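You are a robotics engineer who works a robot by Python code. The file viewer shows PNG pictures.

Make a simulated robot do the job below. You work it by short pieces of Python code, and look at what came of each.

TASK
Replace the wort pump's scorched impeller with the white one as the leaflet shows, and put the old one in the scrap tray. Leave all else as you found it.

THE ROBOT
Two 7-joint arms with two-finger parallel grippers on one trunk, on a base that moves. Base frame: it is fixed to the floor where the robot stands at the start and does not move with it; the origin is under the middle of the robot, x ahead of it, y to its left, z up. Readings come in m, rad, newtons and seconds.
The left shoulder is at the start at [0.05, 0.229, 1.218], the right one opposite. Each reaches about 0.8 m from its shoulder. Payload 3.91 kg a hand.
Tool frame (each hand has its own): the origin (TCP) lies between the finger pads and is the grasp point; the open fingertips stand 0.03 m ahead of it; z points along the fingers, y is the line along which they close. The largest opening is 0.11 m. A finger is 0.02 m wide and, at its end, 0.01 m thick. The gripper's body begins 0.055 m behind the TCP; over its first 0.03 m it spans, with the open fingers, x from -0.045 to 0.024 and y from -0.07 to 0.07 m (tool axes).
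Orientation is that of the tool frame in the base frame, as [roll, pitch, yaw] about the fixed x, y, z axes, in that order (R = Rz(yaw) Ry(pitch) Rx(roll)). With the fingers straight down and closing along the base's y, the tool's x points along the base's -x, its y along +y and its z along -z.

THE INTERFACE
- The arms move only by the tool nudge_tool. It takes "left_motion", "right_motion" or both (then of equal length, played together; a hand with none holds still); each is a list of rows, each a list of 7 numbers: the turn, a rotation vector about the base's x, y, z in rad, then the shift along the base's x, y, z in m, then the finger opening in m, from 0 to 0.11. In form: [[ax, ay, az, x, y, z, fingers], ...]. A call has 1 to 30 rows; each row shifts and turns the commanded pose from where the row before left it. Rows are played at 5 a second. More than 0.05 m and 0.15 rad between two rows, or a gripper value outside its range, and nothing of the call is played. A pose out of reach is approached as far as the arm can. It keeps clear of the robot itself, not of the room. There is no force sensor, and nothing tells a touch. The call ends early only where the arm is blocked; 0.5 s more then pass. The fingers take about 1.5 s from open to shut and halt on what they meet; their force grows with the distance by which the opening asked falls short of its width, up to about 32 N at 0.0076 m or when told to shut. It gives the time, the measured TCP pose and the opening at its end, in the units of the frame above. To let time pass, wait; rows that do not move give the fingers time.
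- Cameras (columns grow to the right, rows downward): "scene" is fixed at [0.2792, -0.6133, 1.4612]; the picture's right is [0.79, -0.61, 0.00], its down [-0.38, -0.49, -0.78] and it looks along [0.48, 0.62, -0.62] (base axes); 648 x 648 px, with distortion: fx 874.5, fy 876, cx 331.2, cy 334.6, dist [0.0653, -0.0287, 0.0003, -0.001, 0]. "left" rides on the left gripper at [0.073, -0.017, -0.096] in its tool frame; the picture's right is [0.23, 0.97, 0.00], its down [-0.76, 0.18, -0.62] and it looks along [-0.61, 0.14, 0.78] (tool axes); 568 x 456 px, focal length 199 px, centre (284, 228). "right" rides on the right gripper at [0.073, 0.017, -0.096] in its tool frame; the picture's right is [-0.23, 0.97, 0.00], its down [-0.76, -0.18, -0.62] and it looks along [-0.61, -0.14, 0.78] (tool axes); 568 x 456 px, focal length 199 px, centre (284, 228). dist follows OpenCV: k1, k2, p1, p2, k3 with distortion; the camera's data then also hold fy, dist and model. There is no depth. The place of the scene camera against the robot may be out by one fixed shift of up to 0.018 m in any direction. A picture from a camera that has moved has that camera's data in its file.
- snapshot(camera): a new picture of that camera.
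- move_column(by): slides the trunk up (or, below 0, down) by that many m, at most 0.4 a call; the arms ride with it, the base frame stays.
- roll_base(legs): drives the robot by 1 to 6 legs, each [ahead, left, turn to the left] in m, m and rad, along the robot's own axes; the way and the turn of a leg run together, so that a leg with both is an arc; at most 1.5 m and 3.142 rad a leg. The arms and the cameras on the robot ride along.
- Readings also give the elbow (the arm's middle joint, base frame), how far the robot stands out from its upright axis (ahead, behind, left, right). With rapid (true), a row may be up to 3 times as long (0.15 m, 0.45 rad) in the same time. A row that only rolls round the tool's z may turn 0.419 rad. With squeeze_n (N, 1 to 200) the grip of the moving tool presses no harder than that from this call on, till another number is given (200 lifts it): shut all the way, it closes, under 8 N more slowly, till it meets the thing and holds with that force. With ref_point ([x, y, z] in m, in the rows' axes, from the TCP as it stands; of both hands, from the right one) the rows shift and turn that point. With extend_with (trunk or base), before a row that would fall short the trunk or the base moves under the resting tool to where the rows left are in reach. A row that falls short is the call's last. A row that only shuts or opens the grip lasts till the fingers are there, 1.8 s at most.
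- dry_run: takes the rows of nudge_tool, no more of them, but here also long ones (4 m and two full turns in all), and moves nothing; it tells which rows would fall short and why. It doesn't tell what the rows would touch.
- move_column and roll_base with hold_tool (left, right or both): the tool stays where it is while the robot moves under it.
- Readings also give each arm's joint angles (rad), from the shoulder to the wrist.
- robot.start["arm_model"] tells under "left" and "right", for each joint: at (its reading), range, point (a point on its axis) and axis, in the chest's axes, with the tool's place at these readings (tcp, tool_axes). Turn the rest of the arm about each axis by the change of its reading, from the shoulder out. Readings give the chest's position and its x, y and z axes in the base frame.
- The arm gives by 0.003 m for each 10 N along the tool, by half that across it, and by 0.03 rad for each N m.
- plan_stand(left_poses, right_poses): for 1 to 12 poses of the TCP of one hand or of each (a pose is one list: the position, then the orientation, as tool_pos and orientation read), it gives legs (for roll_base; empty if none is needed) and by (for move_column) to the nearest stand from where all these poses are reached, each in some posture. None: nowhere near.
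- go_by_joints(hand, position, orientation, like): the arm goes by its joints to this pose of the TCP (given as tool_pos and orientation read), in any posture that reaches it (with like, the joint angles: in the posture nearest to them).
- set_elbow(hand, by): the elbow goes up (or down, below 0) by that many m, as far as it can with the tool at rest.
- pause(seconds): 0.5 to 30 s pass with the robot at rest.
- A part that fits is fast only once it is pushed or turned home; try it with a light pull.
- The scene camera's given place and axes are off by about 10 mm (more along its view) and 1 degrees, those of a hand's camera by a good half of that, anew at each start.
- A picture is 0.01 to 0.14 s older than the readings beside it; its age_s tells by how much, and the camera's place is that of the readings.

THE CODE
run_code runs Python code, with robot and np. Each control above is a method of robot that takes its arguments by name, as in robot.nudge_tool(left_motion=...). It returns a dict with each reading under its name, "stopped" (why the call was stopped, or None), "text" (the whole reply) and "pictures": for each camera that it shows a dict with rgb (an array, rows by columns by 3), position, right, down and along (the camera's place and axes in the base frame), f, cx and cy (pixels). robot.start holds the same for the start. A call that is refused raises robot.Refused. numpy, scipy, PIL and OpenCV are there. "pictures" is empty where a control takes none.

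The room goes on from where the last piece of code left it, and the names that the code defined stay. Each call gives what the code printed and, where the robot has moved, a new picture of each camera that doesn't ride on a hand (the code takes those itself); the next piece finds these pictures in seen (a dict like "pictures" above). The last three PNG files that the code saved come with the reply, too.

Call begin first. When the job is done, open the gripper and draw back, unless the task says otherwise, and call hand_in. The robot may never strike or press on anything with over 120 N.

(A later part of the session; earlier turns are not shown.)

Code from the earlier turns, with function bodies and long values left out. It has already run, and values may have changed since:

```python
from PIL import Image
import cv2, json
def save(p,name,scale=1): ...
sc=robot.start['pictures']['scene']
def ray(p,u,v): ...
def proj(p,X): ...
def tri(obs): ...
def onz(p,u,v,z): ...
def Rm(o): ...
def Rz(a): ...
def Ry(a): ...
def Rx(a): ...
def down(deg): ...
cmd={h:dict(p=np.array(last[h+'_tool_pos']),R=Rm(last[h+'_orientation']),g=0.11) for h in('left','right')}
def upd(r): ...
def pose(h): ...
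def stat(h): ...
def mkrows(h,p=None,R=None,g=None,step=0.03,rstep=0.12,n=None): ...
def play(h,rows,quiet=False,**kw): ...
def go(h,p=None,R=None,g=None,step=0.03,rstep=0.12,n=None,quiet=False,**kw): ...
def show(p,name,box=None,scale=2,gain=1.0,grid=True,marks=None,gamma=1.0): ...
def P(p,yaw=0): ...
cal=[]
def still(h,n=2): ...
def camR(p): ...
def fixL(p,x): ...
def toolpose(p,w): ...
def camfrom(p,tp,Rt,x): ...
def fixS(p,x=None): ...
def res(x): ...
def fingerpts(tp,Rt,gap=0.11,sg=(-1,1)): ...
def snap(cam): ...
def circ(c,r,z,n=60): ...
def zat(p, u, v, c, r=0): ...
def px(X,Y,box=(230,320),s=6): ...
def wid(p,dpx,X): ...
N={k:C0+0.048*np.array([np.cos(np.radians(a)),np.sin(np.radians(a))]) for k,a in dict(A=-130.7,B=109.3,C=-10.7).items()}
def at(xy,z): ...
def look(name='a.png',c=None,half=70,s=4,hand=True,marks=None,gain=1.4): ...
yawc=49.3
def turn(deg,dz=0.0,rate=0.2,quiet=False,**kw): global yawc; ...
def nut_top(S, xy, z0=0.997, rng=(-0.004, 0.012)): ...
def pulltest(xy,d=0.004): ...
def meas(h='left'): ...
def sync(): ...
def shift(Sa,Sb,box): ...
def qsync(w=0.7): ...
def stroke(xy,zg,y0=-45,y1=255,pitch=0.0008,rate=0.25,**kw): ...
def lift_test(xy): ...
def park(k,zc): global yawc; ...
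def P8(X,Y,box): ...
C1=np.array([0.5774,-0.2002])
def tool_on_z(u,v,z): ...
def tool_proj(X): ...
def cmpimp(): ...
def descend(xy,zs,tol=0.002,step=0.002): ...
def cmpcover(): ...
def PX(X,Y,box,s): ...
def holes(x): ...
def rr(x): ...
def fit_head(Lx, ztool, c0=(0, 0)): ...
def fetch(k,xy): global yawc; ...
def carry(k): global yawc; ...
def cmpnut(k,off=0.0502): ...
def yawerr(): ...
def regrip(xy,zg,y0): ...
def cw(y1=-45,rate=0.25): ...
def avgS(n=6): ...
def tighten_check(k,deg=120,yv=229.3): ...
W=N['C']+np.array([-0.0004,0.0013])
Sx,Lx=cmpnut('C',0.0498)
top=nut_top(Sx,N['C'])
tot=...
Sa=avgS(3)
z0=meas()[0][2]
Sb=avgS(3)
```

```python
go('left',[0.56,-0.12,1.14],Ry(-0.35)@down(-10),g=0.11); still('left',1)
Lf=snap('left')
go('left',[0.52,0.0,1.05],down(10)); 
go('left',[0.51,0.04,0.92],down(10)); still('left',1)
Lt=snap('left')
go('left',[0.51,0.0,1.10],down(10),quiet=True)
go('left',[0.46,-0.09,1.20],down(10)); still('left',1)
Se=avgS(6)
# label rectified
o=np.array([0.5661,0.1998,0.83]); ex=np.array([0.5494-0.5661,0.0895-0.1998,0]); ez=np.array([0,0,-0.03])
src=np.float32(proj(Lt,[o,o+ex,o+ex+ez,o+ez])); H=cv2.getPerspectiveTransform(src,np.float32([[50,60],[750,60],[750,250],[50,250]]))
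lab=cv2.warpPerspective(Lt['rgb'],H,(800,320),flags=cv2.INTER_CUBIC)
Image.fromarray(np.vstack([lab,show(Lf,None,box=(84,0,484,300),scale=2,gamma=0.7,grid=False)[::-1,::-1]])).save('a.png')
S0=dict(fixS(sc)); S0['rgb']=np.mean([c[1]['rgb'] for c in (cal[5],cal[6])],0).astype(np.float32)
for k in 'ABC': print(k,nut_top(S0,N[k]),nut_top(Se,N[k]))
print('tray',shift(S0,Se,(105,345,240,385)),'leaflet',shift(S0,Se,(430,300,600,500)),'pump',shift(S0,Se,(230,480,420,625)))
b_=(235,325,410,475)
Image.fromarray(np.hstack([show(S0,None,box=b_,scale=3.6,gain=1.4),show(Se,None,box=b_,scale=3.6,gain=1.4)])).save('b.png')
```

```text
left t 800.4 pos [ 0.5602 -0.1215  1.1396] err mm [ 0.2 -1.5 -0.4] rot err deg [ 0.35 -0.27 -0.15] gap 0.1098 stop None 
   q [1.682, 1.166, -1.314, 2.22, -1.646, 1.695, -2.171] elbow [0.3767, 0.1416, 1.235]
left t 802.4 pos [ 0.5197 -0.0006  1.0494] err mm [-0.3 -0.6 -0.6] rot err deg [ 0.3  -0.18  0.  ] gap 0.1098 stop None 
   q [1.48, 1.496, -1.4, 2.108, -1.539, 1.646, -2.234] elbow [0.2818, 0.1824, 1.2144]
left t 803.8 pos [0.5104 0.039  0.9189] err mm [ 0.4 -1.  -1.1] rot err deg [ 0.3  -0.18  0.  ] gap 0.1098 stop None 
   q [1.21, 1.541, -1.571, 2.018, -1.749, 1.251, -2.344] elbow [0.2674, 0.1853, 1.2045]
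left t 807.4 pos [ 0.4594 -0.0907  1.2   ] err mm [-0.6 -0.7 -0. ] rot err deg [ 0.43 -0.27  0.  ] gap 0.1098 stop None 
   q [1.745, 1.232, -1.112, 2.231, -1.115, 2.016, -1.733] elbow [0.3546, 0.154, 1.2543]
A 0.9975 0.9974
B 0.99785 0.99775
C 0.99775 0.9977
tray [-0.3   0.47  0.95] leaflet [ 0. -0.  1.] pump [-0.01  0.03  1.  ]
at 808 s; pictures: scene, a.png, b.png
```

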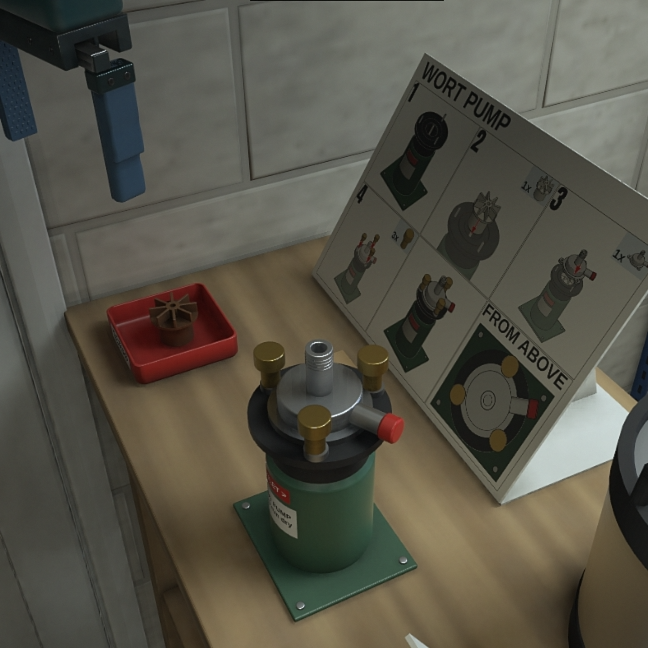

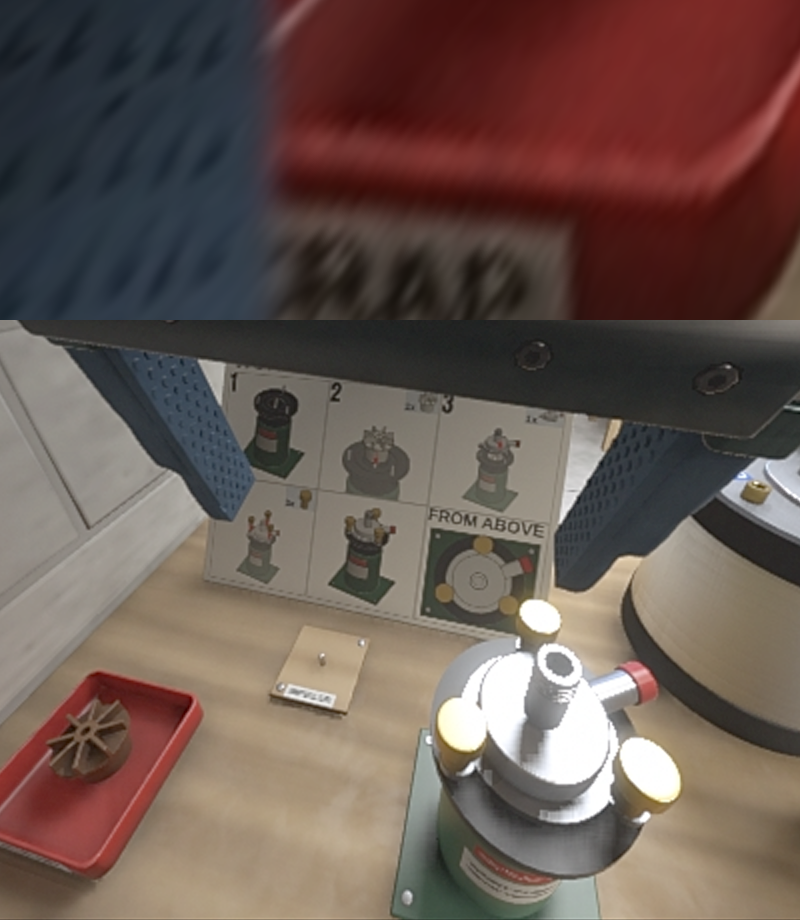

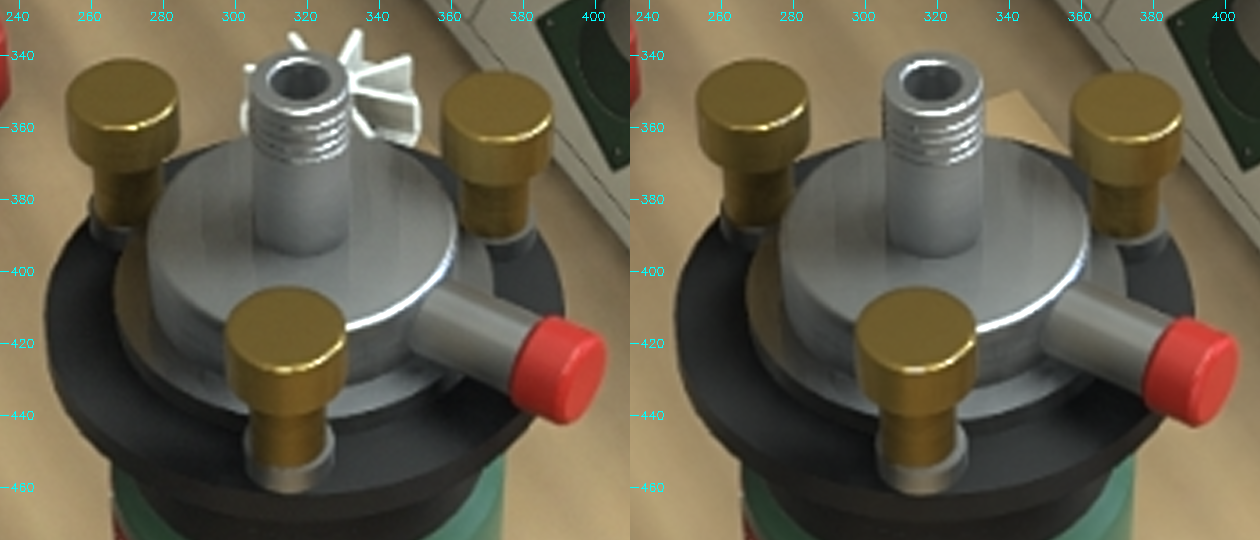

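Request:
hand_in()

```text
Handed in.
```

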